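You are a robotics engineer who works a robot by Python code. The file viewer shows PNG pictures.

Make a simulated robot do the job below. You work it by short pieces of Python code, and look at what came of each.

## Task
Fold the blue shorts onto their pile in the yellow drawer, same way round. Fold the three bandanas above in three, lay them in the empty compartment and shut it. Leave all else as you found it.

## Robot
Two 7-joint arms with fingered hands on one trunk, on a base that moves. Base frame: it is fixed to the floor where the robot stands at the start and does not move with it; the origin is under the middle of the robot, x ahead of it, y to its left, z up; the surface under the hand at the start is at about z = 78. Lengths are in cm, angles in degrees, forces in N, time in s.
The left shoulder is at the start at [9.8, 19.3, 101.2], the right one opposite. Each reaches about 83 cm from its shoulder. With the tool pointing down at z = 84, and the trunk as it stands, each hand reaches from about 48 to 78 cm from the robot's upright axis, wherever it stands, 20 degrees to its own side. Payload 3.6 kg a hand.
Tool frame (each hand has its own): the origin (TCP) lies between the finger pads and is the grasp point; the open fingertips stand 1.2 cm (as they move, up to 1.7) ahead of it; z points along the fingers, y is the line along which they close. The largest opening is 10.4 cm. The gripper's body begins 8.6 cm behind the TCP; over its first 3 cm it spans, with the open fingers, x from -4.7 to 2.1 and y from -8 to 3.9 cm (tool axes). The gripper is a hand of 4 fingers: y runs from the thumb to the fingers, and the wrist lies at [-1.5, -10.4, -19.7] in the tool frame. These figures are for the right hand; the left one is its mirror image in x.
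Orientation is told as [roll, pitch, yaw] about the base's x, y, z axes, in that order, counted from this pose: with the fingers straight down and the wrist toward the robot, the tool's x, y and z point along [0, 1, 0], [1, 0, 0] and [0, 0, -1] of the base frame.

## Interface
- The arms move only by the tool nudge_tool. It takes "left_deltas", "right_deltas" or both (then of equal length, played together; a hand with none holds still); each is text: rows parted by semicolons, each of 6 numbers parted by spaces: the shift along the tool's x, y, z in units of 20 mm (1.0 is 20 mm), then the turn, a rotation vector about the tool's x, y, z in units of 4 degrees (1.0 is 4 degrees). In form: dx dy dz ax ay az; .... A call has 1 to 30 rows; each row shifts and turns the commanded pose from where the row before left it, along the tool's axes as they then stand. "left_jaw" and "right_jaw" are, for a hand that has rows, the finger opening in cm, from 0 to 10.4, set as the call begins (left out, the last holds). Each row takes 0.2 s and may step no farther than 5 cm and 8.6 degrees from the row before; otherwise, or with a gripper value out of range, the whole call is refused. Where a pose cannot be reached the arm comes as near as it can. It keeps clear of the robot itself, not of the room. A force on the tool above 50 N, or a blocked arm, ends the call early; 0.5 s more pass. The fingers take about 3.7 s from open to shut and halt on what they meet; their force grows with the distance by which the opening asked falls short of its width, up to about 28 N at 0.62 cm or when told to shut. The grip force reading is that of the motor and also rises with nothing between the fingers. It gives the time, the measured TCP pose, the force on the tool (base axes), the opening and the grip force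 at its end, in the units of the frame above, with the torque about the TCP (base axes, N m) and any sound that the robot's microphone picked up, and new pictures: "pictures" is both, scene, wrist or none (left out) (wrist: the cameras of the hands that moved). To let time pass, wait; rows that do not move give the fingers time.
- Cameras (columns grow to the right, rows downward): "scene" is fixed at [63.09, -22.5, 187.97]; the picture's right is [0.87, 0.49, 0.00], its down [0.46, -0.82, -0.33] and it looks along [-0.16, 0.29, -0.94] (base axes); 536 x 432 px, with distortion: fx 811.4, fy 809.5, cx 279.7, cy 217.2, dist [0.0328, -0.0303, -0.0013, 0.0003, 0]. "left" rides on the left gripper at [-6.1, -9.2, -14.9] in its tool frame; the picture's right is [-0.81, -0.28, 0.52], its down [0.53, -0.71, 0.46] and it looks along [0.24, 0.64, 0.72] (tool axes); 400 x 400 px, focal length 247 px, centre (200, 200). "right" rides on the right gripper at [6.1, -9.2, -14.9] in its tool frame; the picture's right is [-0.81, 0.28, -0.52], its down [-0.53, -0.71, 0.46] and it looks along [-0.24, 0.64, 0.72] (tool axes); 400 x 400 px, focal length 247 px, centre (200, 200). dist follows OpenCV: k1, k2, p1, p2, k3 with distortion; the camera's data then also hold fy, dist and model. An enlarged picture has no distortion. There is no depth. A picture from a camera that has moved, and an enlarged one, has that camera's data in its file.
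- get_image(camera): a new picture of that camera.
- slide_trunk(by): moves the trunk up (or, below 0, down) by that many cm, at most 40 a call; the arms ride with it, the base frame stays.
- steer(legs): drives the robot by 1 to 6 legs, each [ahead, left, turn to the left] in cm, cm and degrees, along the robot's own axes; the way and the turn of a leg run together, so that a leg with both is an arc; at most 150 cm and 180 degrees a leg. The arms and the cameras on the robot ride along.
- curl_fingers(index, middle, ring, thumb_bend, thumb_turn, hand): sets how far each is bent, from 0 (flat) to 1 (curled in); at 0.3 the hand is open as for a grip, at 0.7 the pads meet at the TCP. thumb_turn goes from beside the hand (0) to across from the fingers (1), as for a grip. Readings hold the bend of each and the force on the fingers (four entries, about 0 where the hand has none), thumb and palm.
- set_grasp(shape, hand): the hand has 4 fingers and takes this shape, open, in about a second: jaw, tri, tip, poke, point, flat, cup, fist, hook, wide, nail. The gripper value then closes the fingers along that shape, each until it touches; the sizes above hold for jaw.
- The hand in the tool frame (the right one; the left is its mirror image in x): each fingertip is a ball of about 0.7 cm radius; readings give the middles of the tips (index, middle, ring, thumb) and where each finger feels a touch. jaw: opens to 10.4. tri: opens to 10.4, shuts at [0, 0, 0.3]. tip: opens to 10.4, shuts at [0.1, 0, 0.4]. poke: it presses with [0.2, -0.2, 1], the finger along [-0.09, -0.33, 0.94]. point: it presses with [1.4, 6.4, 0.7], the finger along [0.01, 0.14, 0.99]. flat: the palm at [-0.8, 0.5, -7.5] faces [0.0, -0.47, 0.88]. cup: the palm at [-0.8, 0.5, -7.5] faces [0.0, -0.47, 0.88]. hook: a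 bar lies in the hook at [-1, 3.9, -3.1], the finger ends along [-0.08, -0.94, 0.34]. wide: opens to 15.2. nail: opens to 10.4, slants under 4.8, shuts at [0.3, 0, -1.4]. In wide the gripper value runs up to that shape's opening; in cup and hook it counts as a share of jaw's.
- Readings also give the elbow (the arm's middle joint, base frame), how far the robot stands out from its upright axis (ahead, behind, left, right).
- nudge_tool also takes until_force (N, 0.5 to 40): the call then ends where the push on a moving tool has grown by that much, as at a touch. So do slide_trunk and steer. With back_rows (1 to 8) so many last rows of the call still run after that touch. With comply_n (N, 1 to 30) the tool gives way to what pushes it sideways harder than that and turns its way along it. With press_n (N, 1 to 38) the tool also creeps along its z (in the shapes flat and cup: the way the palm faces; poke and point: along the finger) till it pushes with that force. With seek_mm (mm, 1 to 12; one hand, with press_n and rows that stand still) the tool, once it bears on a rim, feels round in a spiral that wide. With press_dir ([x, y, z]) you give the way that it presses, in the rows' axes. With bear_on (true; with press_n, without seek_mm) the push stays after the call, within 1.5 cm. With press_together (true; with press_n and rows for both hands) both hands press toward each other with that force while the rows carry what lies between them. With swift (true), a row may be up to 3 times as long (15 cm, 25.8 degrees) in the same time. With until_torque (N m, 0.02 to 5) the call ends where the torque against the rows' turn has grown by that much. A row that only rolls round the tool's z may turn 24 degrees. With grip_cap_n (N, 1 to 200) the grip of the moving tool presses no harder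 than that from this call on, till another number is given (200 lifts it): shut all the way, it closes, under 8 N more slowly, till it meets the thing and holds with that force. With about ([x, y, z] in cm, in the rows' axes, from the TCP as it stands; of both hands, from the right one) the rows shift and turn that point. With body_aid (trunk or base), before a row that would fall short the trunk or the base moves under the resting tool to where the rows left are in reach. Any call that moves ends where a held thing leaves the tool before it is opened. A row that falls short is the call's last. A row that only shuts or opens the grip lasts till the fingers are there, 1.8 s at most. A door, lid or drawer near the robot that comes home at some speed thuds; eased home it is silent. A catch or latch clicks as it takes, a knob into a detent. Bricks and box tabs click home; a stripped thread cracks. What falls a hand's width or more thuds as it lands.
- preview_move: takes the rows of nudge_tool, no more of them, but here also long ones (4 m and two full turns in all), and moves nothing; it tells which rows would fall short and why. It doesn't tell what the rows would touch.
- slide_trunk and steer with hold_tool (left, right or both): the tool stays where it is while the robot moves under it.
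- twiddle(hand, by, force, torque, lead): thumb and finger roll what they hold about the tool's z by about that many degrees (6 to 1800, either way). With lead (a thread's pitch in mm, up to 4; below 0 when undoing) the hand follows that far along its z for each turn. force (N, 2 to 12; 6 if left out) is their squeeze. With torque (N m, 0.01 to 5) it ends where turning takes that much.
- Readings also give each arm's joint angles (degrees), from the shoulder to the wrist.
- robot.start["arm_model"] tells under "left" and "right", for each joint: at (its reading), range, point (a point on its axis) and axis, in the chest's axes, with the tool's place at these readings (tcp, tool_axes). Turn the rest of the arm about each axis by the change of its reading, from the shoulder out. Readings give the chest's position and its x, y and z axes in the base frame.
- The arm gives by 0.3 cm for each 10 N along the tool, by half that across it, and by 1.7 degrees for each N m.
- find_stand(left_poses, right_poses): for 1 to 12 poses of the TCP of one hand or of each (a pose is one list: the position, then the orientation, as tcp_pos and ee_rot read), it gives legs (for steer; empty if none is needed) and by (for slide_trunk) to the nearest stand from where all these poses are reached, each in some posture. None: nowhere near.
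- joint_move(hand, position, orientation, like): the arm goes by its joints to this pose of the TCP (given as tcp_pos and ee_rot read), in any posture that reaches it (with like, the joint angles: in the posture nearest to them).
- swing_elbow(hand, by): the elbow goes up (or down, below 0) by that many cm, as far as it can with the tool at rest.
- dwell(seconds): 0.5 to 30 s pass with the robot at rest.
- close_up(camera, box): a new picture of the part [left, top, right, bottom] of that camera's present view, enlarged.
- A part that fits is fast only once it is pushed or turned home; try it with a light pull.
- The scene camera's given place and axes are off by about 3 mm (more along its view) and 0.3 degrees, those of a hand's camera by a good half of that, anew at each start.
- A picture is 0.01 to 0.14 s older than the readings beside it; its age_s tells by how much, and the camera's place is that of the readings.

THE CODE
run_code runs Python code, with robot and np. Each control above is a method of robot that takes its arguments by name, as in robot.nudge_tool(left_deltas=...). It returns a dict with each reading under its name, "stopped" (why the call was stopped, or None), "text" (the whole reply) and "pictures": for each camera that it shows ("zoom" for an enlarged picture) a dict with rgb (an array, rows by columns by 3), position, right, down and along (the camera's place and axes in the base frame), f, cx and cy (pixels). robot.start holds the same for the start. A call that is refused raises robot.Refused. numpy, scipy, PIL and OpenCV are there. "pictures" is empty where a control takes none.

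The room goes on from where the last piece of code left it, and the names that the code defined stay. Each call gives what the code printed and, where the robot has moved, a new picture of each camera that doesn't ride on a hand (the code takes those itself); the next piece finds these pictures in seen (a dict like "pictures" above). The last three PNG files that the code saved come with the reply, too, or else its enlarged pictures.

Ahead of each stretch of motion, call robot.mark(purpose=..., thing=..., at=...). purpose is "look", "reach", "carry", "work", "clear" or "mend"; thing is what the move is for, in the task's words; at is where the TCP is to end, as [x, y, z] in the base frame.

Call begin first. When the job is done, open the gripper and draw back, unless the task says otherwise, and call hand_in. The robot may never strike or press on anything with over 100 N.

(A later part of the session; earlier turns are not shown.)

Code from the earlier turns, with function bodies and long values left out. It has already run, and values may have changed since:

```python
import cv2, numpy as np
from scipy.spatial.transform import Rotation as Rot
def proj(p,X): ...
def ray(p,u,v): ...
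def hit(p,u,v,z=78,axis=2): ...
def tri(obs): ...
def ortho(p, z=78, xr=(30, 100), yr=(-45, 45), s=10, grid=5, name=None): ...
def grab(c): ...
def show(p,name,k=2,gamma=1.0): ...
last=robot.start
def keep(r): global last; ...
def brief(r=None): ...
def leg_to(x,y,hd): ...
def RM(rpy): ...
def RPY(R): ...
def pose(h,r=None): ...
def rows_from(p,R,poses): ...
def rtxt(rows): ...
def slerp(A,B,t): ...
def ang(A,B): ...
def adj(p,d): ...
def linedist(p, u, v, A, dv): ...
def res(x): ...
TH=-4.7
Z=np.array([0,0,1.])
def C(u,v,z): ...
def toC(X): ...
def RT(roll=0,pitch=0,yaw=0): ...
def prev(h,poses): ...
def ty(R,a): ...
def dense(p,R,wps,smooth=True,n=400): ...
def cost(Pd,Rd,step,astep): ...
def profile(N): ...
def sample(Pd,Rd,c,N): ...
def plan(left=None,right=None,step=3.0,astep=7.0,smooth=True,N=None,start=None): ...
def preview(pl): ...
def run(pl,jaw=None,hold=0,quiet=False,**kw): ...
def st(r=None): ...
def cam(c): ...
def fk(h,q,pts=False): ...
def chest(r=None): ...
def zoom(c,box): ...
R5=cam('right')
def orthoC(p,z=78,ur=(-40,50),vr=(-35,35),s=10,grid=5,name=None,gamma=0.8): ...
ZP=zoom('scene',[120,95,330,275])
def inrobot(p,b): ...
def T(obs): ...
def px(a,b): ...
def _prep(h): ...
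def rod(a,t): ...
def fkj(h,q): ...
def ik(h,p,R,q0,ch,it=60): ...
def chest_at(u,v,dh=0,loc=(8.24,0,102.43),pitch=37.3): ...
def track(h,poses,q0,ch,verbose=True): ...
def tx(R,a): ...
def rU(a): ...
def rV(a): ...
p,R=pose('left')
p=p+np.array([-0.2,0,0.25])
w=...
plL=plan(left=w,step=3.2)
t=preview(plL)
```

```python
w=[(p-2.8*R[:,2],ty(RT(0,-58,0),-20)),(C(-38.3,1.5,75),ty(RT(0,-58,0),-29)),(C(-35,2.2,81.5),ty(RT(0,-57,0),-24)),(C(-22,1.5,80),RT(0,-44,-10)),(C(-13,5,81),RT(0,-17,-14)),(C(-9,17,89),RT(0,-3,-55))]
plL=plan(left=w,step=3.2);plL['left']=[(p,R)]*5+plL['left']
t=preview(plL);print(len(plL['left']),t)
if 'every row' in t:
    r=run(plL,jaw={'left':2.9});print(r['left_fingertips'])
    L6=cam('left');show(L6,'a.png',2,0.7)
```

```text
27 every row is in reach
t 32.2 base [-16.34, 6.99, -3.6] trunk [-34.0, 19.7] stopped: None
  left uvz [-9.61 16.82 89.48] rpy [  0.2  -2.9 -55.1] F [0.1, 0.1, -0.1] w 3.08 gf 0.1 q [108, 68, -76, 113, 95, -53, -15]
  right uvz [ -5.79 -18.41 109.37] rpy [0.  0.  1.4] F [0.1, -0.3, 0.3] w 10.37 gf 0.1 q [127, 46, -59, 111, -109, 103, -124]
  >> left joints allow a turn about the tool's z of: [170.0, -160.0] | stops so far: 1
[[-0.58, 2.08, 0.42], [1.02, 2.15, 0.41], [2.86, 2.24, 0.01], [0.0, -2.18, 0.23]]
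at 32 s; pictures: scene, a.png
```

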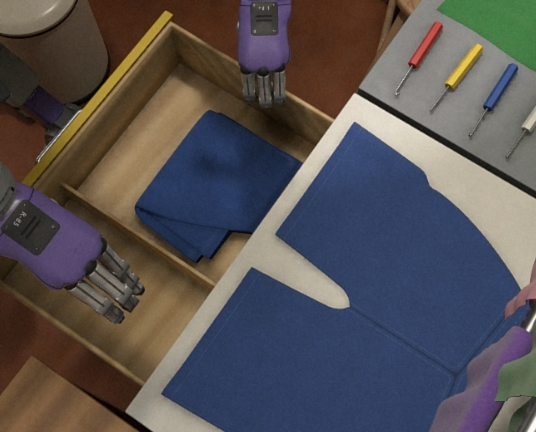

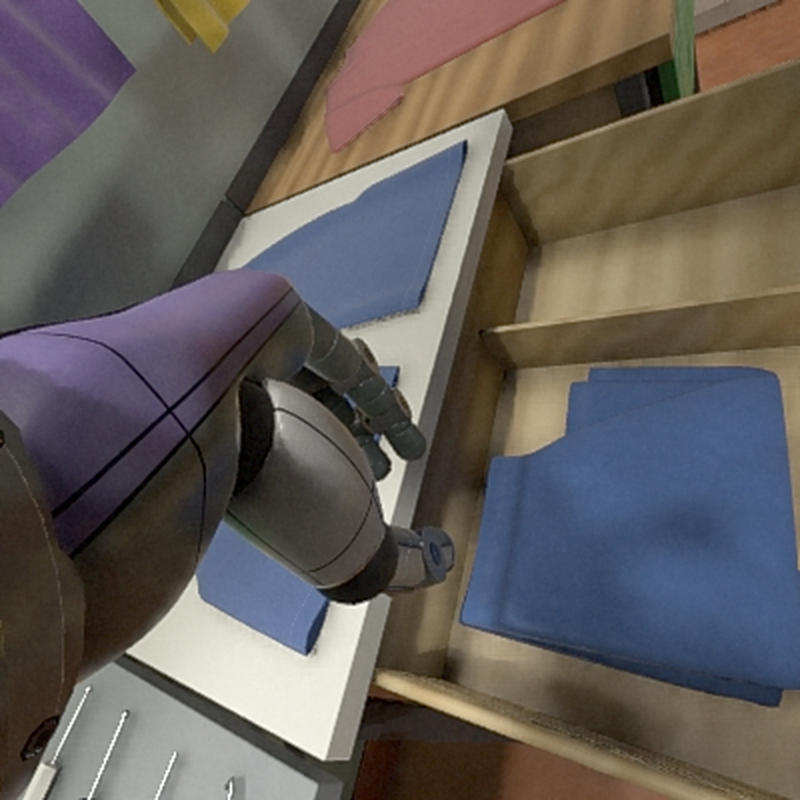

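```python
Z6=zoom('left',[215,170,400,355]);show(Z6,'a.png',2.4,0.55)
orthoC(L6,z=65,ur=(-26,6),vr=(-10,26),s=24,name='b.png',gamma=0.55)
print('waist R',toC(hit(L6,492/2,458/2,65.2)).round(1),'waist L',toC(hit(L6,461/2,622/2,65.2)).round(1))
print('fold R',T([(ZP,110/2,535/2),(L6,776/2,374/2)]),'hem up',T([(ZP,463/2,792/2),(L6,570/2,383/2)]),'hem lo',T([(ZP,400/2,810/2),(L6,589/2,368/2)]),'left low',T([(ZP,512/2,86/2),(L6,779/2,705/2)]))
print('cross',T([(ZP,556/2,655/2),(L6,566/2,435/2)]))
print('div back top',T([(R5,127/2,463/2),(L6,482/2,331/2)]),'floor back right',T([(R5,275/2,572/2),(L6,532/2,246/2)]))
```

```text
waist R [ 0.1  4.7 65.2] waist L [-0.1 19.1 65.2]
fold R (array([-21. ,  -2.3,  65.4]), [0.27, 0.27]) hem up (array([-6. , -2.9, 65.1]), [0.18, 0.18]) hem lo (array([-7.5, -4.5, 64.9]), [0.22, 0.22]) left low (array([-20.1,  19.3,  63.6]), [0.29, 0.29])
cross (array([-6.3,  2.6, 65.2]), [0.28, 0.28])
div back top (array([ 1.2, -6.4, 70.1]), [0.1, 0.1]) floor back right (array([  1.1, -23.1,  64.2]), [0.23, 0.23])
at 32 s; pictures: a.png, b.png
```

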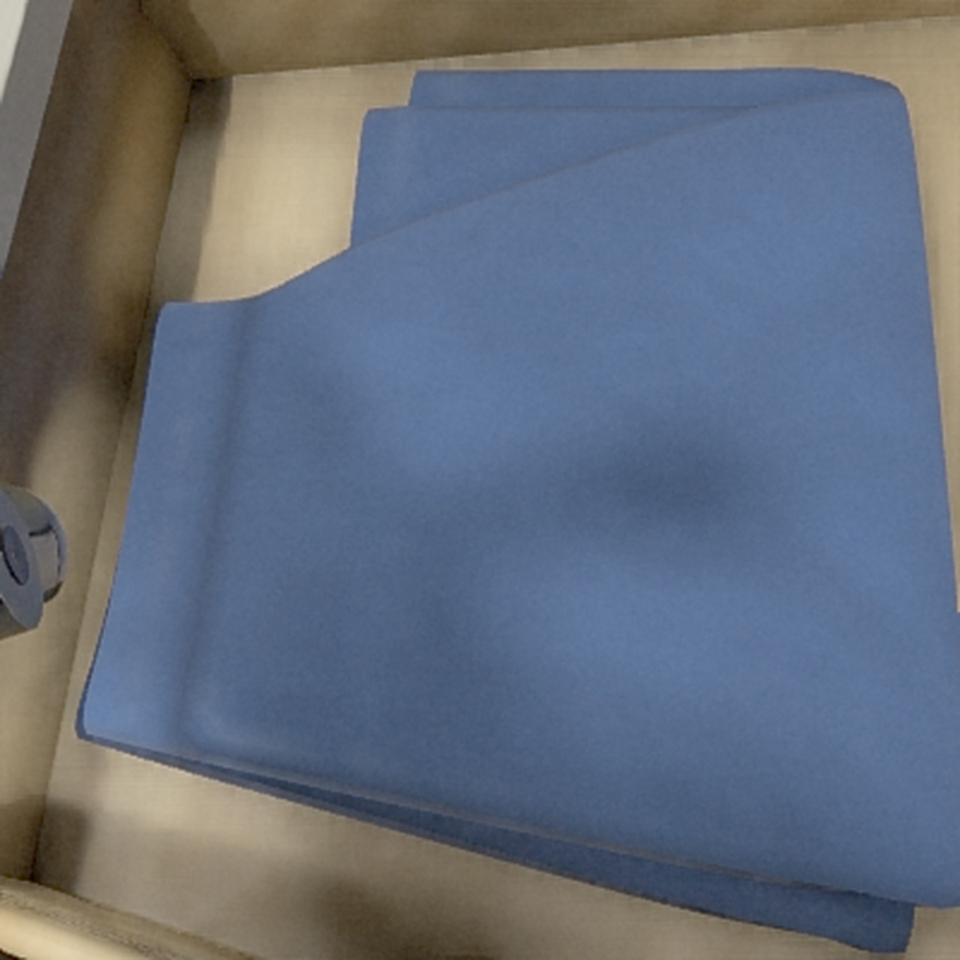

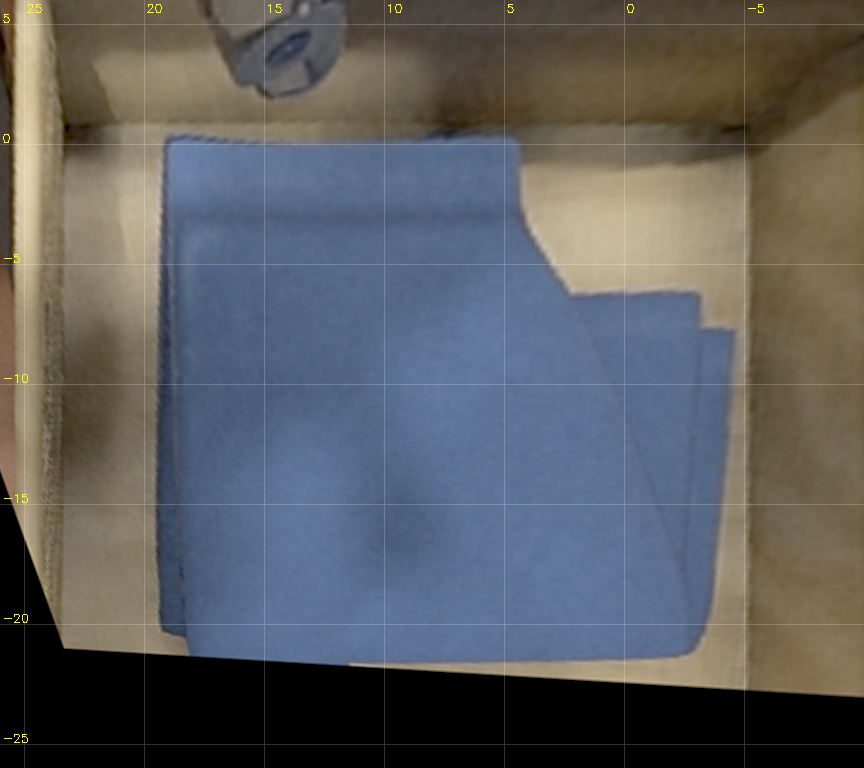

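```python
pR,RR_=C(-3,-8,108),rV(-22)@RT(0,0,70)
qn,ep,ea,P=ik('right',pR,RR_,[95,45,-45,105,80,-85,0],chest());print(qn.round(),ep,ea)
robot.mark(purpose='reach',thing='blue shorts',at=pR.round(1).tolist())
try:
    r=keep(robot.joint_move(hand='right',position=pR.tolist(),orientation=RPY(RR_).tolist(),like=qn.tolist()));st()
except robot.Refused as e: print('REF',e)
```

```text
[110.  35. -44. 106.  75. -84. -14.] 3.7420150097426256e-06 1.629548932483178e-05
t 37.1 base [-16.33, 6.99, -3.6] trunk [-34.0, 19.7] stopped: None
  left uvz [-9.61 16.81 89.47] rpy [  0.2  -3.  -55.1] F [-0.1, 0.0, 0.0] w 3.08 gf 0.0 q [108, 68, -78, 113, 95, -53, -15]
  right uvz [ -3.    -8.01 107.99] rpy [-20.9  -7.4  71.4] F [0.3, 0.1, 0.4] w 10.37 gf 0.1 q [117, 40, -55, 106, 81, -75, -12]
at 37 s; pictures: scene
```

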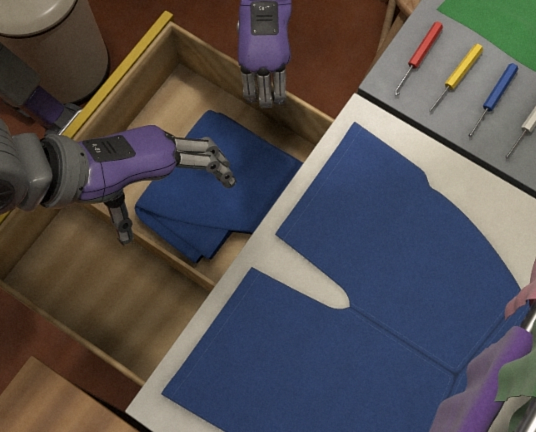

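```python
robot.mark(purpose='reach',thing='blue shorts',at=C(8,21,89).round(1).tolist())
r=keep(robot.slide_trunk(by=-10,hold_tool='left'));st()
b=C(-40,3,0)
r=keep(robot.steer(legs=[leg_to(b[0],b[1],TH)]));st();print(r['chest position'],toC(np.array(r['chest position'])).round(1),r['text'][-200:])
L7=cam('left');R7=cam('right');show(L7,'a.png',2,0.7);show(R7,'b.png',2,0.7)
```

```text
t 39.3 base [-16.34, 6.99, -3.6] trunk [-24.0, 29.7] stopped: None
  left uvz [-9.62 16.84 89.55] rpy [  0.2  -3.  -55.1] F [0.0, 0.1, 0.0] w 3.08 gf 0.1 q [123, 69, -70, 116, 102, -65, -10]
  right uvz [-2.96 -7.98 98.06] rpy [-20.8  -7.4  71.4] F [0.5, 0.0, 0.1] w 10.37 gf 0.0 q [111, 34, -39, 110, 73, -87, -12]
t 41.2 base [2.42, 11.4, -4.4] trunk [-24.0, 29.7] stopped: None
  left uvz [ 9.5  22.05 89.45] rpy [  0.1  -3.  -56.2] F [-0.1, 0.1, -0.1] w 3.08 gf 0.0 q [123, 69, -70, 116, 102, -65, -10]
  right uvz [15.62 -2.89 97.99] rpy [-20.8  -7.3  70.3] F [0.4, 0.1, 0.0] w 10.37 gf 0.0 q [111, 34, -39, 110, 73, -88, -12]
[10.78, 10.83, 102.42] [-32.    3.  102.4] 2, 11.4, -4.4]
stands out: [61.0, 29.0, 54.0, 43.0]
chest position: [10.78, 10.83, 102.42]
chest axes: [[0.793, -0.0601, -0.6063], [0.0755, 0.9971, -0.0001], [0.6045, -0.0457, 0.7953]]
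stops so far: 1
at 41 s; pictures: scene, a.png, b.png
```

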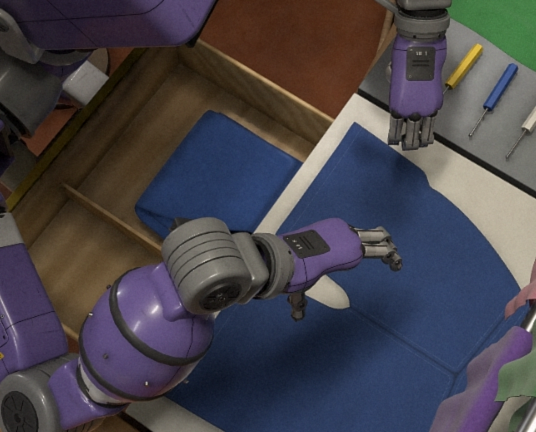

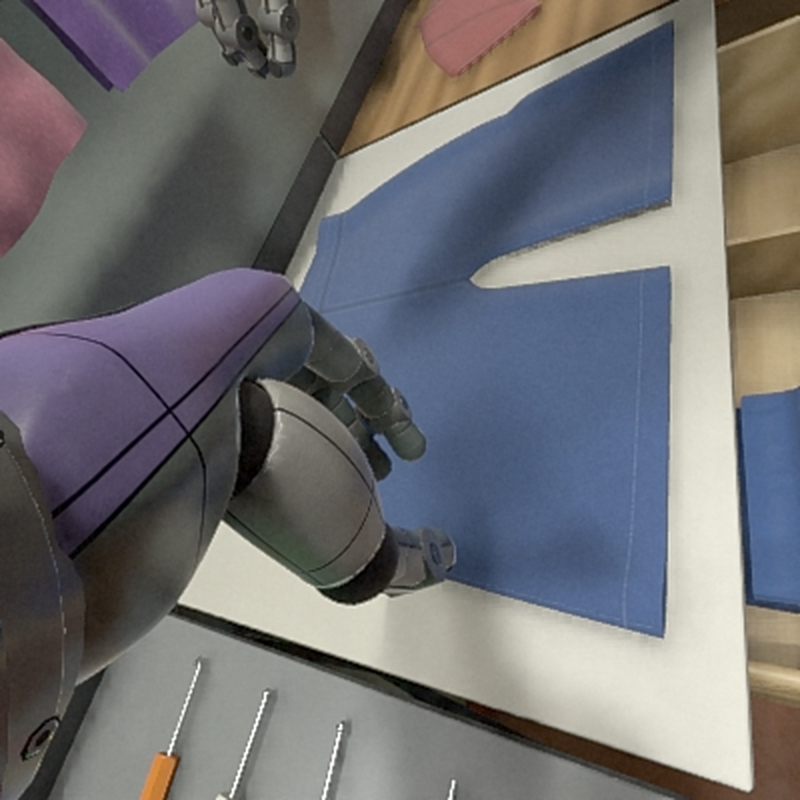

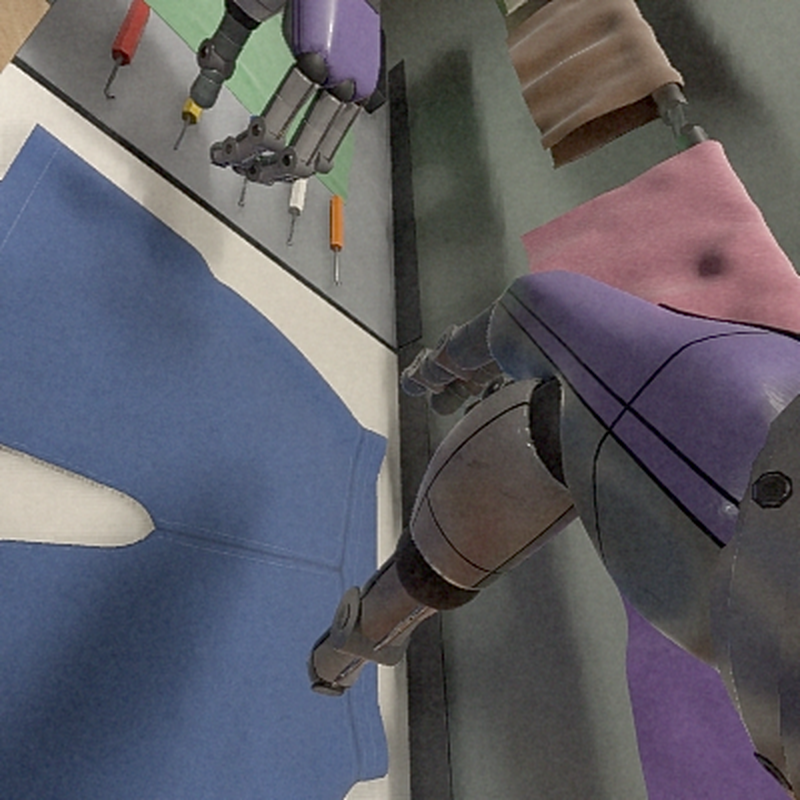

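```python
orthoC(R7,z=78.5,ur=(-2,46),vr=(-28,30),s=16,name='a.png')
Rn=RT(0,0,-90);Rf=rV(-22)@RT(0,0,88)
Pn=C(4.8,21.2,79.8);Pf=C(34.3,11.4,79.8)
hov=plan(left=[(Pn+2.5*Z,Rn)],right=[(C(27,7,88),Rf),(Pf+2.5*Z,Rf)],step=2.5)
print(len(hov['left']),preview(hov))
def arc(u,v0,v1,h,z0,z1,n=6):
    return [C(u,(v0+v1)/2+(v0-v1)/2*np.cos(t),z0+(z1-z0)*t/np.pi+h*np.sin(t)) for t in np.linspace(0,np.pi,n+1)[1:]]
aL=[(q,Rn) for q in arc(4.8,18,-17,13,79.8,82)]+[(C(4.8,-23,81),Rn)]
aR=[(q,rV(-12*np.sin(t))@Rf) for q,t in zip(arc(34.3,8.5,-8,6,79.8,82),np.linspace(0,np.pi,7)[1:])]+[(C(34.3,-14,81),Rf)]
print(preview({'left':[hov['left'][i] for i in (3,6,-1)]+[(Pn,Rn)]+aL,'right':[hov['right'][i] for i in (3,6,-1)]+[(Pf,Rf)]+aR}))
_=track('left',[(Pn,Rn)]+aL,last['left_joint angles'],chest());_=track('right',[(Pf,Rf)]+aR,last['right_joint angles'],chest())
```

```text
14 right hand would fall short: row 14 (row 14: the arm is stretched; short by 0.4 cm and 0.0 degrees; the last pose is in reach with the trunk moved by -5.0 cm; with body_aid the robot looks for a place from which the rows are in reach)
right hand would fall short: row 3, 4 (row 3: the arm is stretched; short by 0.5 cm and 0.0 degrees; another posture of the arm reaches the last pose; with body_aid the robot looks for a place from which the rows are in reach)
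   left [ 5. 21. 80.] q [112, 67, -74, 113, 112, -68, -50] err 0.0 0.0 elb [-16.  50.  98.] wr [  6.  32. 100.]
   left [ 5. 16. 87.] q [120, 58, -71, 115, 113, -72, -35] err 0.0 0.0 elb [-12.  48. 100.] wr [  6.  26. 106.]
   left [ 5.  9. 92.] q [127, 47, -70, 112, 112, -74, -24] err 0.0 0.0 elb [ -7.  43. 102.] wr [  6.  20. 112.]
   left [ 5.  1. 94.] q [132, 32, -72, 107, 108, -72, -14] err 0.0 0.0 elb [ -3.  37. 104.] wr [  6.  11. 114.]
   left [ 5. -8. 93.] q [133, 18, -76, 99, 103, -67, -8] err 0.0 0.0 elb [ -0.  29. 105.] wr [  6.   2. 112.]
   left [  5. -15.  88.] q [130, 8, -81, 92, 97, -62, -6] err 0.0 0.0 elb [  1.  24. 103.] wr [  6.  -4. 108.]
   left [  5. -17.  82.] q [125, 4, -86, 89, 91, -57, -6] err 0.0 0.0 elb [  1.  22. 100.] wr [  6.  -7. 102.]
   left [  5. -23.  81.] q [124, -7, -87, 77, 91, -56, -8] err 0.0 0.0 elb [  0.  16. 100.] wr [  6. -13. 101.]
   right [34. 11. 80.] q [122, -13, -49, 9, 79, -60, -84] err 0.3 0.6 elb [ -0.  -7. 100.] wr [27.  1. 98.]
   right [34.  7. 83.] q [170, -23, -33, 2, 94, -112, -172] err 48.8 119.8 elb [-11.  -2. 122.] wr [ 10.   8. 139.]
   right [34.  4. 86.] q [170, -23, -30, 2, 95, -109, -172] err 49.4 117.5 elb [-11.  -3. 122.] wr [ 10.   8. 139.]
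   right [34.  0. 87.] q [170, -23, -29, 2, 96, -108, -172] err 51.3 116.6 elb [-11.  -3. 122.] wr [ 10.   8. 139.]
   right [34. -4. 86.] q [170, -23, -28, 2, 96, -106, -172] err 54.2 117.2 elb [-11.  -3. 122.] wr [ 10.   8. 139.]
   right [34. -7. 85.] q [170, -23, -27, 2, 95, -105, -172] err 57.4 119.2 elb [-11.  -3. 122.] wr [ 10.   8. 139.]
   right [34. -8. 82.] q [170, -23, -27, 2, 95, -104, -172] err 60.0 122.2 elb [-11.  -3. 122.] wr [ 10.   8. 139.]
   right [ 34. -14.  81.] q [170, -23, -27, 2, 94, -103, -172] err 64.2 121.7 elb [-11.  -3. 122.] wr [ 10.   8. 139.]
at 41 s; pictures: scene, a.png
```

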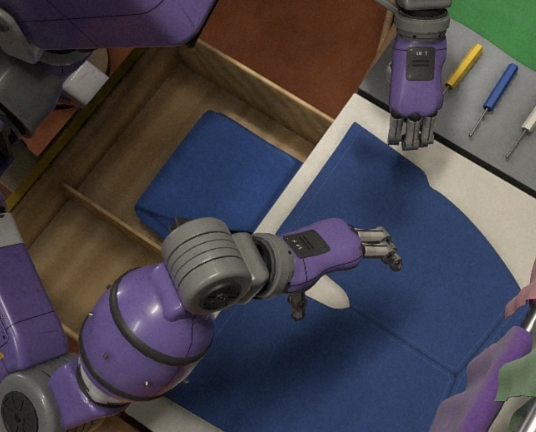

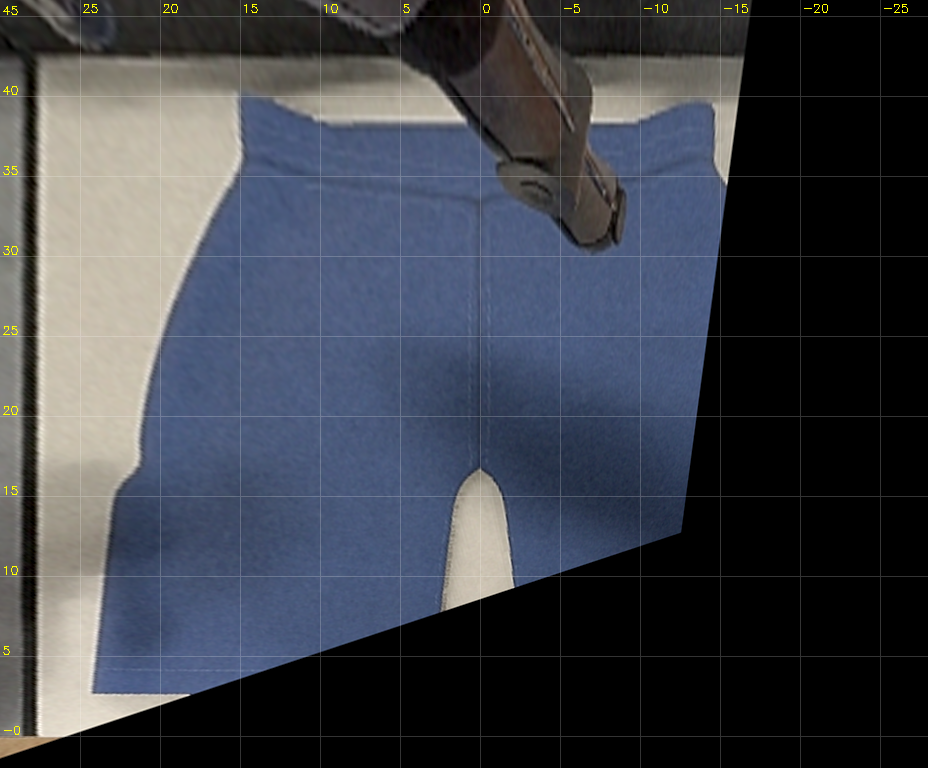

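```python
Rn=RT(0,0,-90);Rf=ty(RT(0,0,82),-28)
print(Rf[:,2].round(2))
Pn=C(4.8,21.2,79.8);Pf=C(33.3,11.9,79.8)
hov=plan(left=[(Pn+2.5*Z,Rn)],right=[(C(26,7,88),Rf),(Pf+2.5*Z,Rf)],step=2.5)
t=preview(hov);print(t)
robot.mark(purpose='reach',thing='blue shorts',at=Pn.round(1).tolist())
if 'every row' in t:
    r=run(hov,jaw={'left':6,'right':6})
    print(r['left_fingertips'],r['right_fingertips'])
    L8=cam('left');R8=cam('right');show(L8,'a.png',2,0.7);show(R8,'b.png',2,0.7)
def tips(h,r=None):
    r=r or last;p,R=pose(h,r);return toC(p+np.array(r[h+'_fingertips'])@R.T).round(2)
print(tips('left'),tips('right'))
```

```text
[ 0.46 -0.1  -0.88]
every row is in reach
t 44.5 base [2.65, 11.41, -4.4] trunk [-24.0, 29.7] stopped: None
  left uvz [ 4.81 21.16 82.3 ] rpy [  0.1  -0.  -90.1] F [0.0, 0.1, -0.1] w 5.93 gf 0.1 q [112, 66, -70, 113, 113, -72, -47]
  right uvz [33.29 11.95 82.34] rpy [-27.7  -0.2  81.9] F [0.0, -0.3, 0.4] w 5.93 gf 0.0 q [113, -1, -53, 46, 63, -60, -54]
  >> left joints allow a turn about the tool's z of: [150.0, -180.0] | right joints allow a turn about the tool's z of: [120.0, -10.0] | stops so far: 1
[[-0.6, 3.71, 0.43], [1.1, 3.75, 0.37], [2.79, 3.74, -0.01], [0.05, -3.82, 0.3]] [[0.62, 3.77, 0.4], [-1.15, 3.75, 0.38], [-2.7, 3.78, -0.05], [0.07, -3.81, 0.18]]
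[[ 4.21 17.45 81.87]
 [ 5.91 17.4  81.93]
 [ 7.6  17.41 82.31]
 [ 4.87 24.98 82.  ]] [[33.47 15.73 81.71]
 [35.   15.49 82.55]
 [36.17 15.35 83.65]
 [32.78  8.17 82.13]]
at 44 s; pictures: scene, a.png, b.png
```

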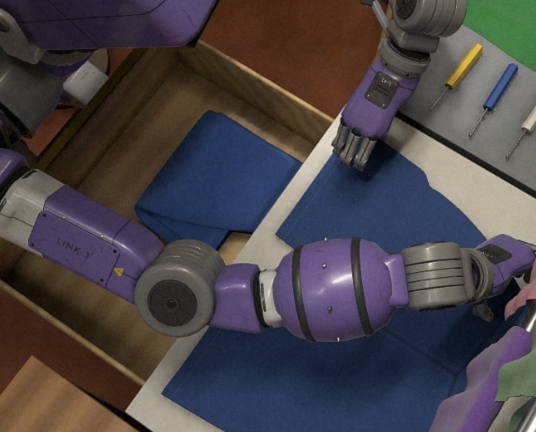

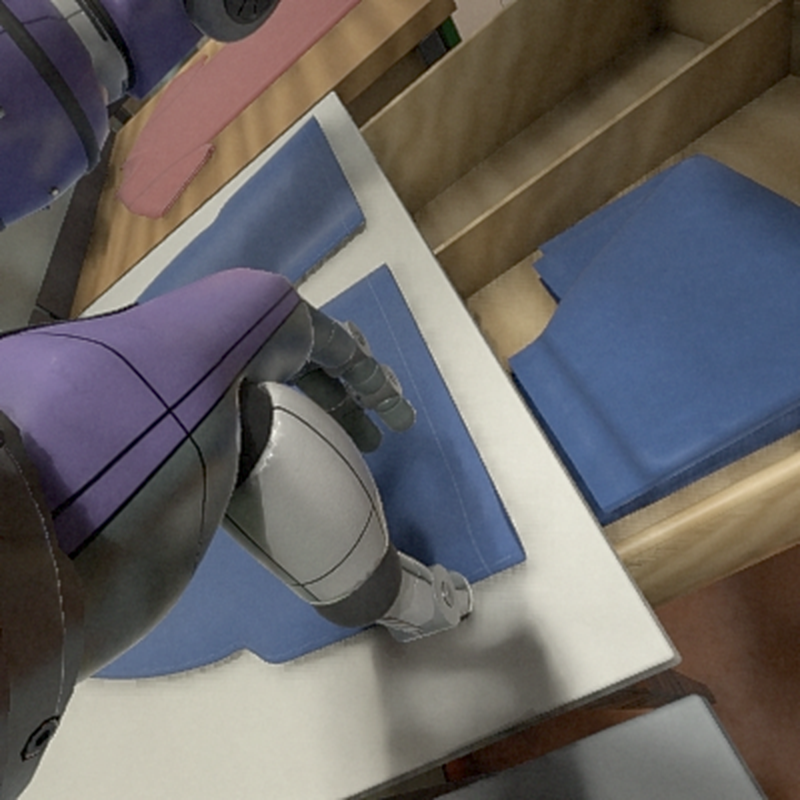

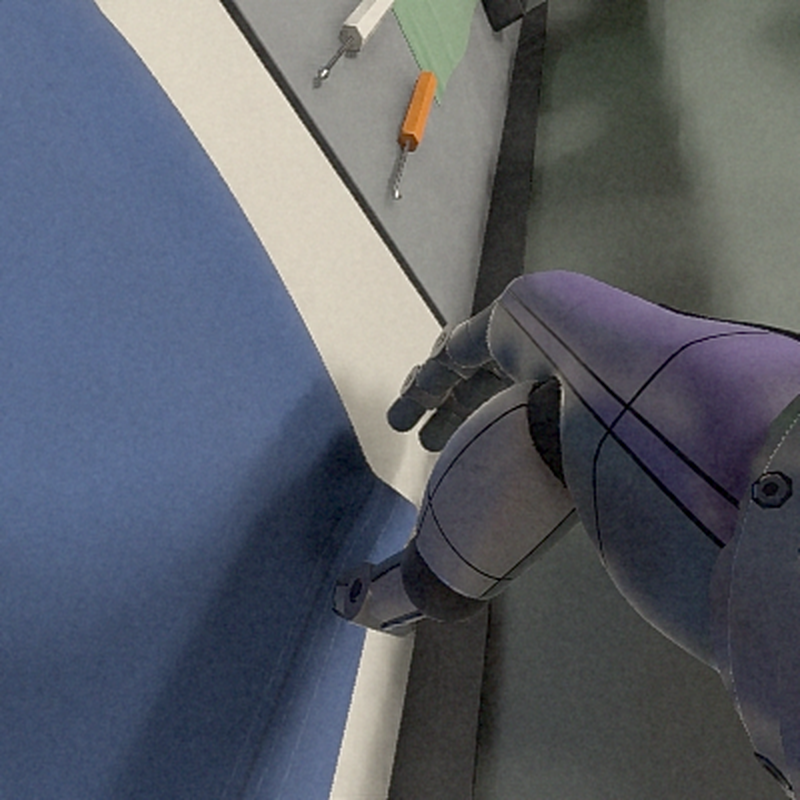

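```python
print('edge R cam',[toC(hit(R8,a/2,b/2,78.5)).round(1).tolist() for a,b in [(345,402),(373,472),(414,505)]],'edge L cam',[toC(hit(L8,a/2,b/2,78.5)).round(1).tolist() for a,b in [(526,558),(352,636)]])
Rn2=rU(-3)@Rn;Rf2=rU(2.5)@Rf
print((Rn2[:,1]*7.5).round(2),(Rf2[:,1]*7.5).round(2))
Pn=C(4.8,21.2,79.9);Pf=C(33.3,11.5,80.0)
robot.mark(purpose='work',thing='blue shorts',at=Pn.round(1).tolist())
r=run(plan(left=[(Pn,Rn2)],right=[(Pf,Rf2)],step=1.0))
r=run({'left':[pose('left')],'right':[pose('right')]},hold=4,press_n=6)
print(r['left_finger forces'],r['right_finger forces']);print(tips('left'),tips('right'))
L9=cam('left');R9=cam('right');show(L9,'a.png',2,0.7);show(R9,'b.png',2,0.7)
```

```text
edge R cam [[32.9, 16.8, 78.5], [36.1, 14.9, 78.5], [40.1, 15.1, 78.5]] edge L cam [[2.6, 23.8, 78.5], [10.9, 23.3, 78.5]]
[-0.61 -7.46  0.39] [1.65 7.31 0.32]
t 45.6 base [2.65, 11.41, -4.4] trunk [-24.0, 29.7] stopped: None
  left uvz [ 4.84 21.24 79.88] rpy [  0.1  -2.9 -90.1] F [0.1, 0.1, 0.1] w 5.93 gf 0.1 q [110, 68, -73, 112, 115, -67, -53]
  right uvz [33.34 11.43 79.99] rpy [-27.9  -2.   82.3] F [0.2, 0.0, 0.4] w 5.93 gf 0.0 q [109, 0, -53, 48, 63, -57, -56]
  >> left joints allow a turn about the tool's z of: [150.0, -180.0] | right joints allow a turn about the tool's z of: [130.0, -20.0] | stops so far: 1
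t 47.0 base [2.64, 11.41, -4.4] trunk [-24.0, 29.7] stopped: None
  left uvz [ 4.82 21.21 79.28] rpy [  0.2  -2.6 -90. ] F [-0.1, 0.0, 6.3] w 5.93 gf 0.0 q [109, 68, -73, 112, 114, -66, -53]
  right uvz [33.7  11.45 79.31] rpy [-28.   -2.   82.3] F [-1.5, -0.4, 5.0] w 5.97 gf 0.2 q [109, -1, -52, 45, 64, -56, -58]
  >> left joints allow a turn about the tool's z of: [150.0, -180.0] | right joints allow a turn about the tool's z of: [120.0, -10.0] | stops so far: 1
[0.1, 0.1, 0.0, 0.0, 6.0, 0.0] [0.6, 0.0, 0.0, 0.0, 0.0, 0.1]
[[ 4.22 17.48 79.02]
 [ 5.92 17.44 79.08]
 [ 7.61 17.47 79.47]
 [ 4.87 25.01 78.81]] [[33.85 15.25 78.8 ]
 [35.38 15.   79.65]
 [36.53 14.83 80.75]
 [33.25  7.62 78.89]]
at 47 s; pictures: scene, a.png, b.png
```

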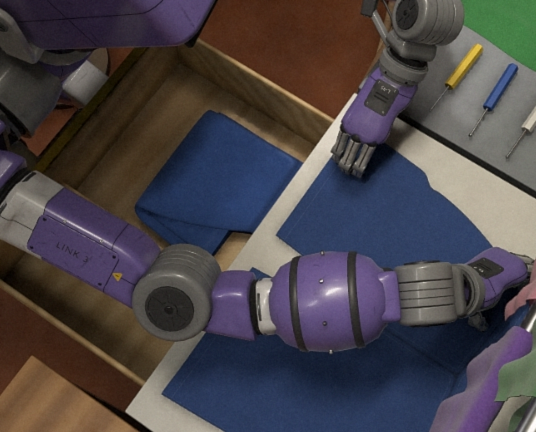

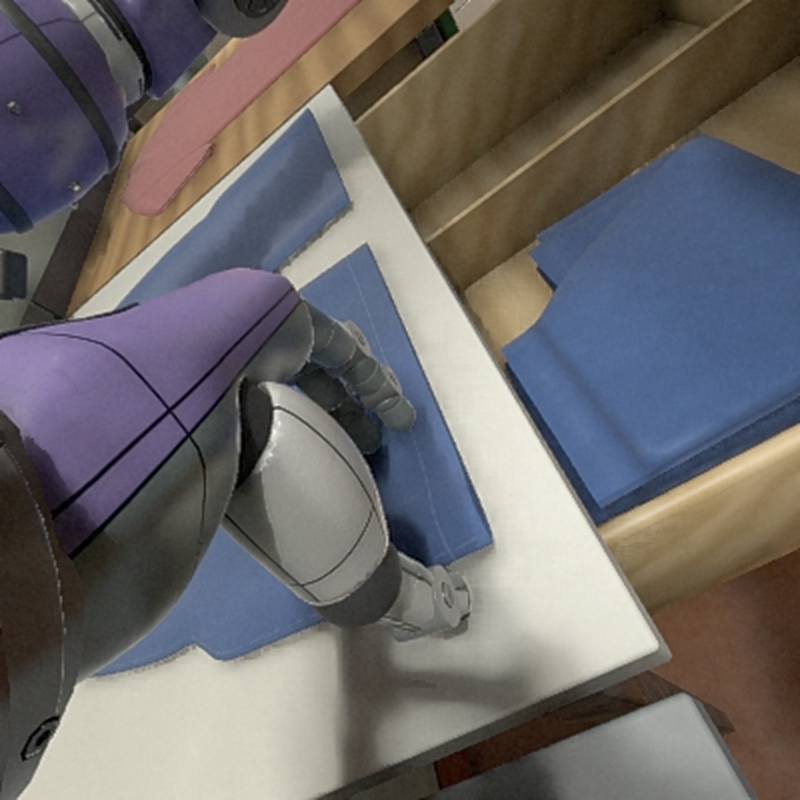

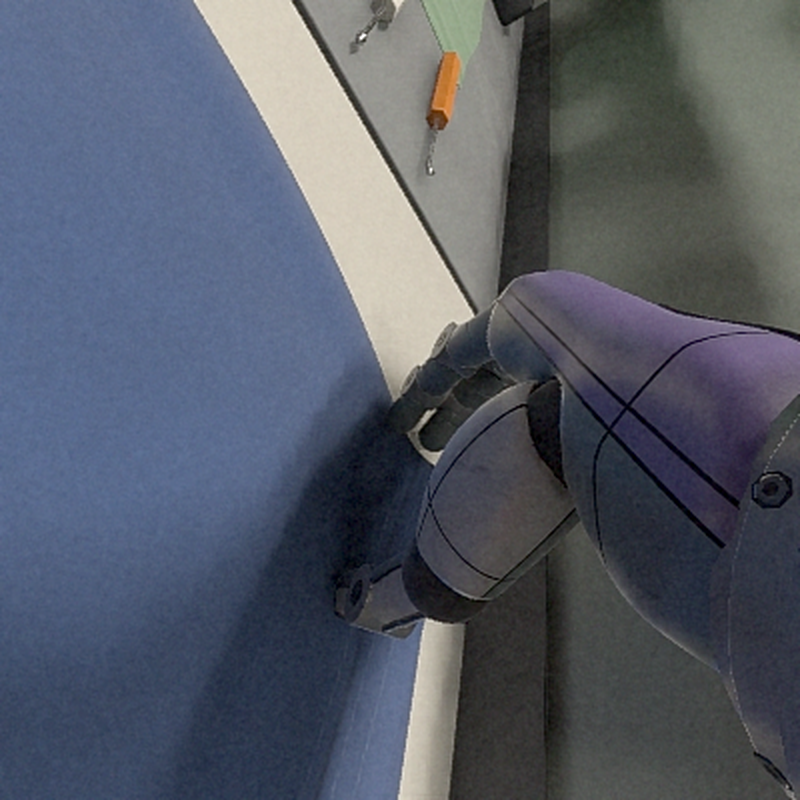

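```python
def raw(left=None,right=None,**kw):
    a={}
    if left is not None:a['left_deltas']=rtxt(left)
    if right is not None:a['right_deltas']=rtxt(right)
    r=keep(robot.nudge_tool(**a,**kw));st(r)
    ex=[l for l in r['text'].split('\n') if not any(l.startswith(k) for k in ('time','left_','right_','trunk','robot x','stands','chest','left joints','right joints','stops so'))]
    if ex: print('  >>',' | '.join(ex))
    return r
Rl=pose('left')[1];wl=np.degrees(Rot.from_matrix(Rl.T@rU(2.0)@Rl).as_rotvec())/4
print(wl)
lrows=[np.r_[0,0.135,0,(wl/2 if i<2 else np.zeros(3))] for i in range(11)]+[np.zeros(6)]*3
rrows=[np.r_[0,-0.135,0,0,0,0] for i in range(11)]+[np.zeros(6)]*3
r=raw(lrows,rrows,left_jaw=0,right_jaw=0,press_n=6)
print(r['left_finger forces'],r['right_finger forces']);print(tips('left'),tips('right'))
a=zoom('left',[130,170,300,340]);b=zoom('right',[100,170,270,340]);show(a,'a.png',2,0.6);show(b,'b.png',2,0.6)
```

```text
[ 4.99996954e-01 -1.24417343e-17  1.74532571e-03]
t 50.3 base [2.65, 11.41, -4.4] trunk [-24.0, 29.7] stopped: None
  left uvz [ 4.82 18.25 79.35] rpy [  0.3  -1.1 -89.9] F [0.8, 0.3, 6.5] w 0.0 gf 27.7 q [110, 63, -73, 114, 109, -66, -45]
  right uvz [33.31  8.75 79.51] rpy [-28.   -2.8  82.1] F [-0.9, 3.0, 7.7] w 0.0 gf 25.4 q [107, 5, -51, 53, 64, -58, -57]
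[0.0, 0.1, 0.0, 0.1, 0.1, 0.0] [3.6, 0.0, 0.0, 0.1, 0.1, 0.0]
[[ 4.27 17.95 78.9 ]
 [ 6.13 18.05 78.94]
 [ 7.61 18.31 79.25]
 [ 4.79 19.39 78.96]] [[33.06  9.34 78.82]
 [34.51  8.86 79.61]
 [35.76  8.38 80.7 ]
 [33.32  7.42 79.16]]
at 51 s; pictures: scene, a.png, b.png
```

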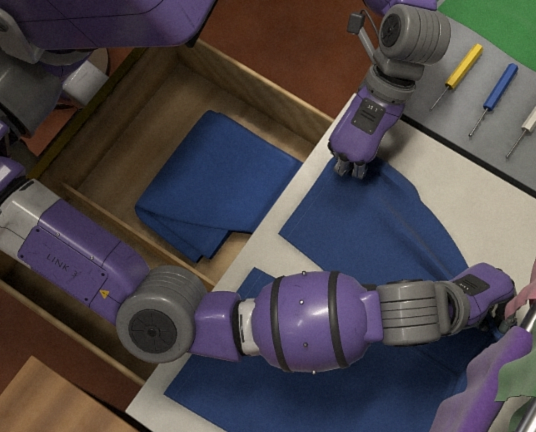

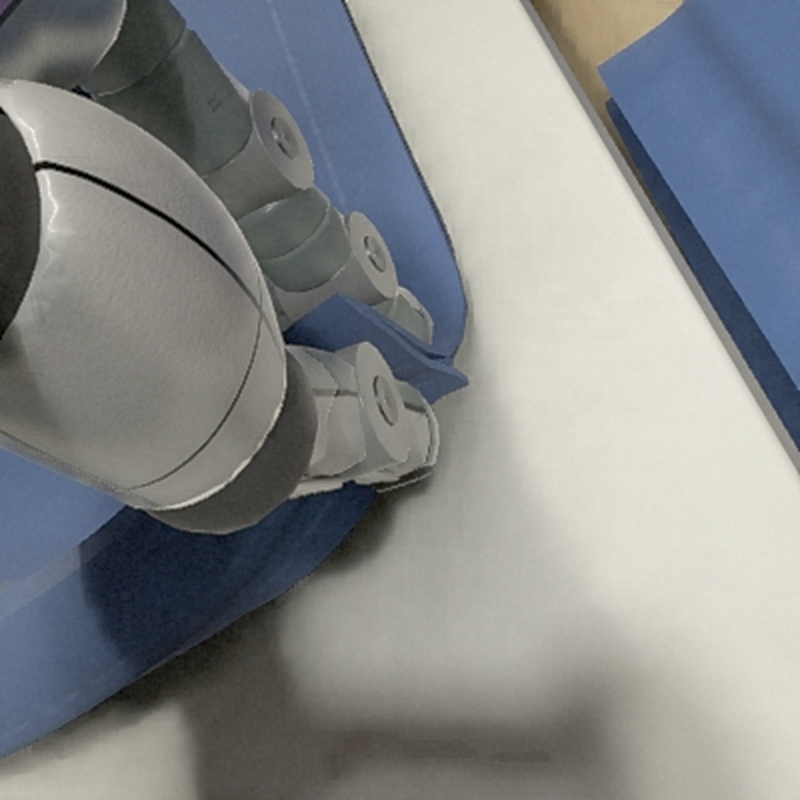

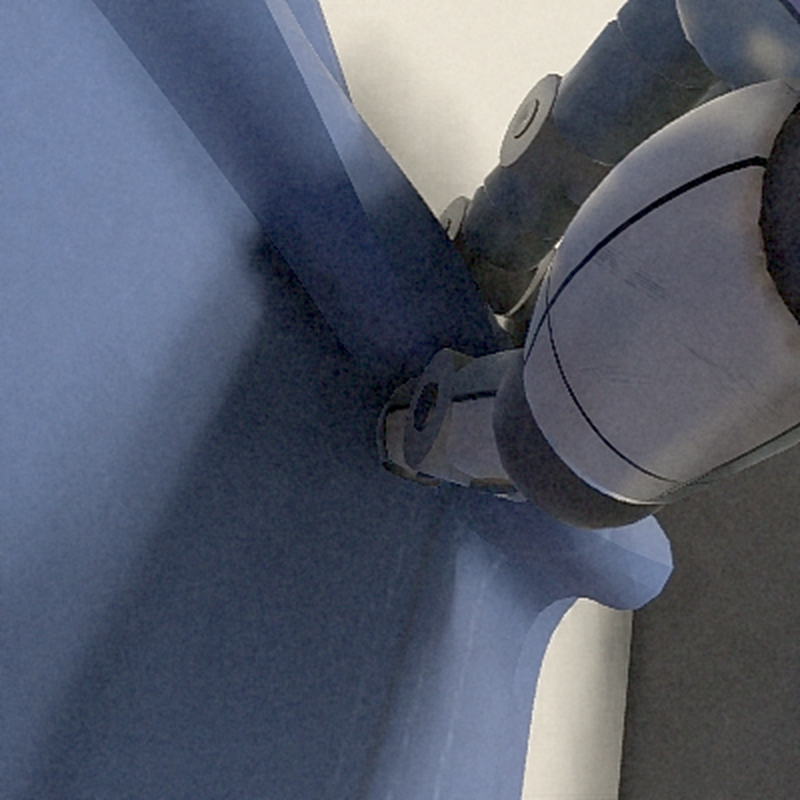

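```python
pl0,Rl=pose('left');pr0,Rr=pose('right')
def arcp(u,r0,r1,h,z0,z1,t):
    f=t/np.pi
    return C(u,(r0-r1)/2+(r0+r1)/2*np.cos(t),z0+(z1-z0)*f+h*np.sin(t))
AL=lambda t:arcp(4.8,18.2,17.0,13.5,79.5,81.5,t)
AR=lambda t:arcp(33.2,8.7,7.5,6.0,79.6,81.5,t)
ts=np.radians([5,13,23,34,45,56,67,77,85,90])
pl={'left':[(AL(t),Rl) for t in ts],'right':[(AR(t),rV(-6*np.sin(t))@Rr) for t in ts]}
print(preview(pl))
robot.mark(purpose='work',thing='blue shorts',at=AL(np.pi).round(1).tolist())
r=run(pl)
La=cam('left');Ra=cam('right');show(La,'a.png',2,0.6);show(Ra,'b.png',2,0.6);show(cam('scene'),'c.png',2,0.7)
```

```text
every row is in reach
t 53.3 base [2.65, 11.41, -4.4] trunk [-24.0, 29.7] stopped: None
  left uvz [ 4.91  0.51 93.65] rpy [  0.   -0.9 -89.9] F [0.3, 0.2, -0.4] w 0.0 gf 28.1 q [131, 33, -72, 107, 108, -71, -14]
  right uvz [33.3  0.4 86.1] rpy [-33.5  -3.1  82.3] F [-0.3, 0.4, 0.0] w 0.0 gf 12.3 q [107, 18, -47, 68, 66, -64, -57]
  >> left joints allow a turn about the tool's z of: [150.0, -190.0] | right joints allow a turn about the tool's z of: [70.0, -40.0] | stops so far: 1
at 54 s; pictures: scene, a.png, b.png, c.png
```

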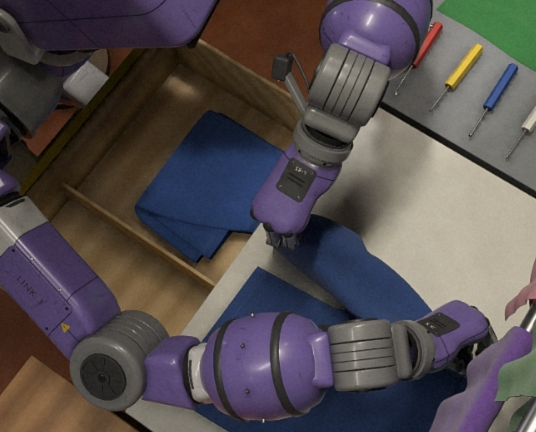

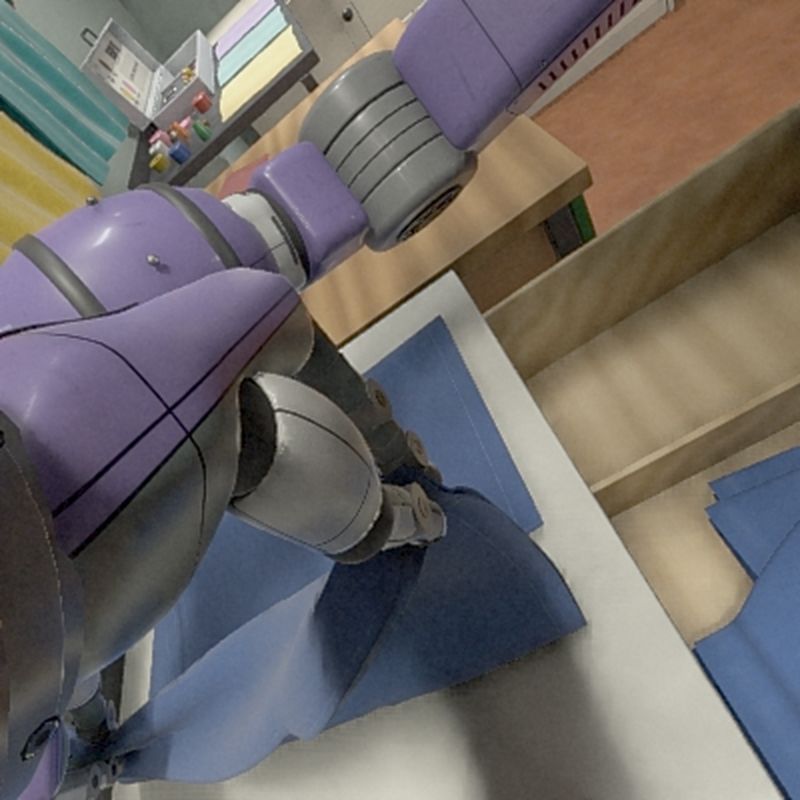

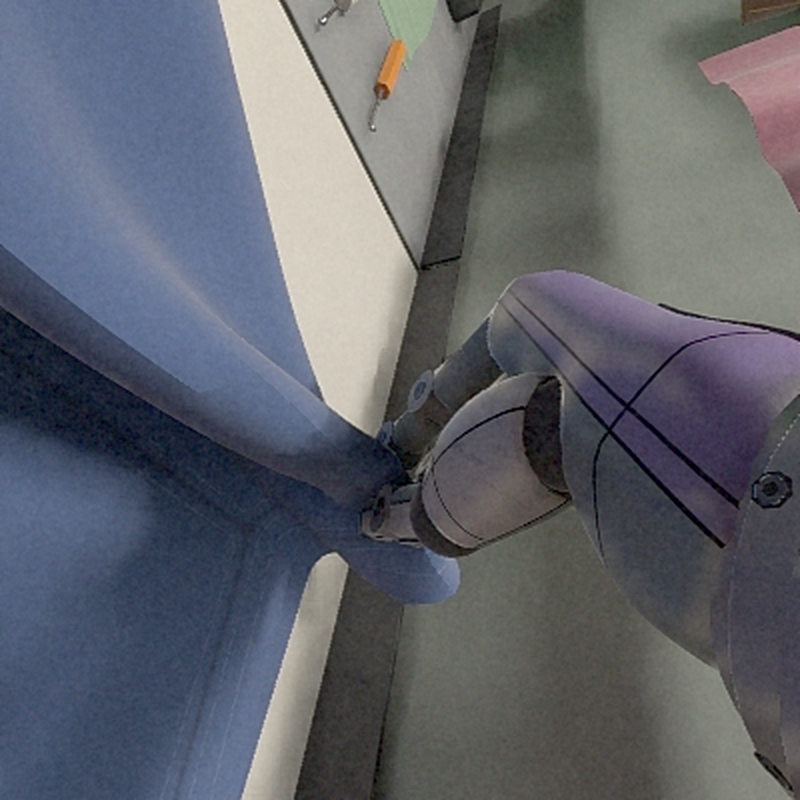

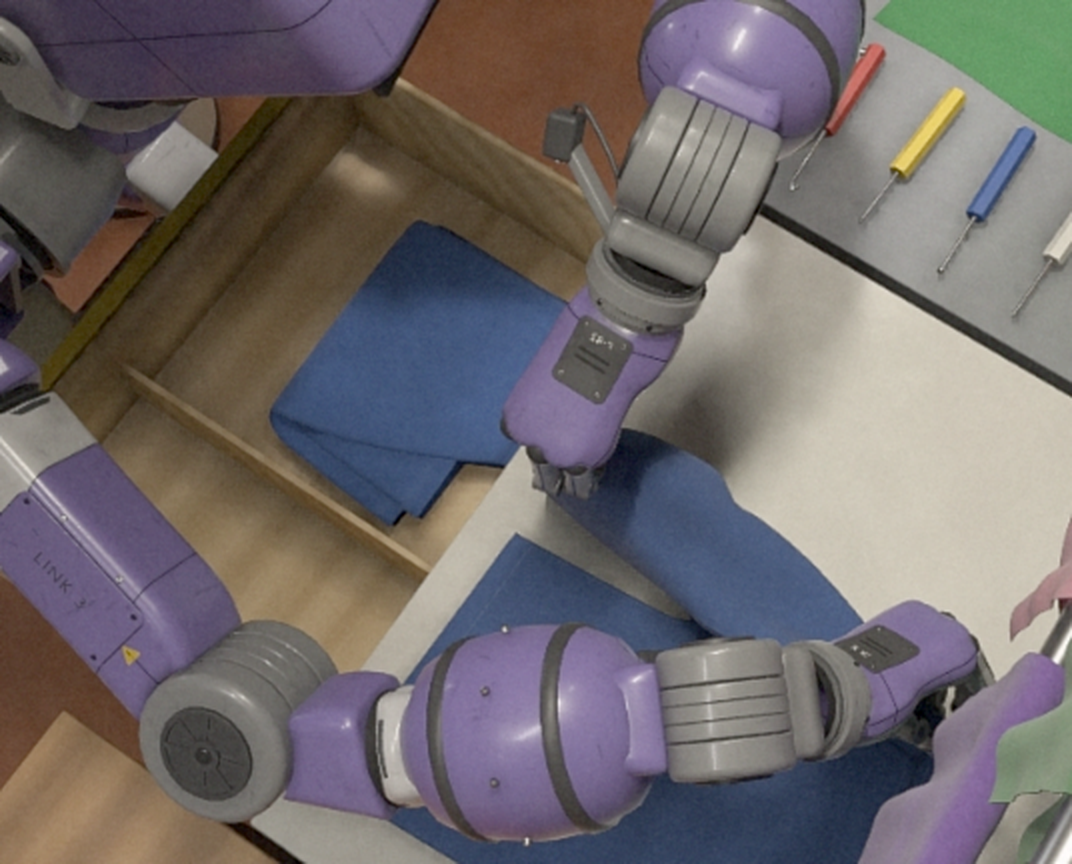

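```python
print(last['right_fingertips'],last['right_bend'],last['left_fingertips'])
ts=np.radians([95,103,114,125,136,147,158,168,176,180])
pl={'left':[(AL(t),Rl) for t in ts],'right':[(AR(t),rV(-6*np.sin(t))@Rr) for t in ts]}
t=preview(pl);print(t)
if 'every row' in t:
    r=run(pl);print(last['right_fingertips'])
    La=cam('left');Ra=cam('right');show(La,'a.png',2,0.6);show(Ra,'b.png',2,0.6);show(cam('scene'),'c.png',2,0.7)
```

```text
[[0.83, 0.64, 0.51], [-1.31, 0.3, 0.61], [-2.75, 0.03, 0.11], [0.06, -1.02, 0.45]] [0.67, 0.7, 0.72, 0.7, 1.0] [[-0.59, 0.43, 0.42], [1.31, 0.19, 0.42], [2.79, -0.06, 0.11], [0.0, -1.01, 0.38]]
left hand would fall short: row 7 (row 7: the arm would meet the other arm; short by 2.7 cm and 0.0 degrees; the last pose is in reach with the trunk moved by 5.0 cm; with body_aid the robot looks for a place from which the rows are in reach)
at 54 s; pictures: scene
```

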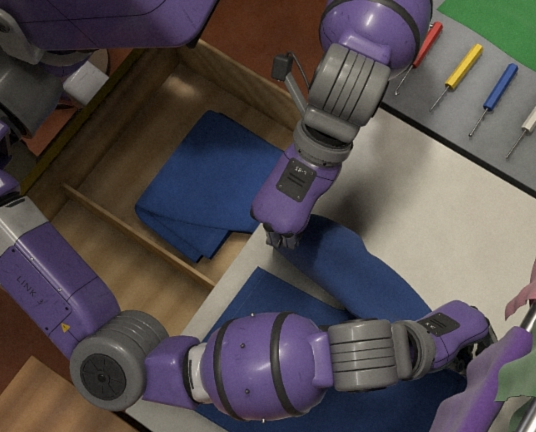

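```python
print(toC(np.array(last['right_elbow'])))
for lean in (15,28):
    fr=np.clip((np.degrees(ts)-90)/60,0,1)
    pl={'left':[(AL(t),Rl) for t in ts],'right':[(AR(t),rU(lean*f)@rV(-6)@Rr) for t,f in zip(ts,fr)]}
    ex={'left':pl['left']+[(C(4.8,-17-k,80.8),Rl) for k in (2,4,6,8)],'right':pl['right']+[(C(33.2,-7.5-k,80.8),pl['right'][-1][1]) for k in (2,4,6,8)]}
    print(lean,(pl['right'][-1][1][:,2]).round(2),preview(pl),'\n  ',preview(ex))
```

```text
[ -0.96210156 -23.56808352  92.6       ]
15 [ 0.57  0.15 -0.81] left hand would fall short: row 9 (row 9: the arm would meet the other arm; short by 1.7 cm and 0.0 degrees; the last pose is in reach with the trunk moved by 5.0 cm; with body_aid the robot looks for a place from which the rows are in reach) 
   left hand would fall short: row 9, 11, 13 (row 9: the arm would meet the other arm; short by 1.7 cm and 0.0 degrees; the last pose is in reach with the trunk moved by 10.0 cm; with body_aid the robot looks for a place from which the rows are in reach)
28 [ 0.59  0.32 -0.74] every row is in reach 
   left hand would fall short: row 12, 14 (row 12: the arm would meet the other arm; short by 1.4 cm and 0.0 degrees; the last pose is in reach with the trunk moved by 10.0 cm; with body_aid the robot looks for a place from which the rows are in reach)
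at 54 s; pictures: scene
```

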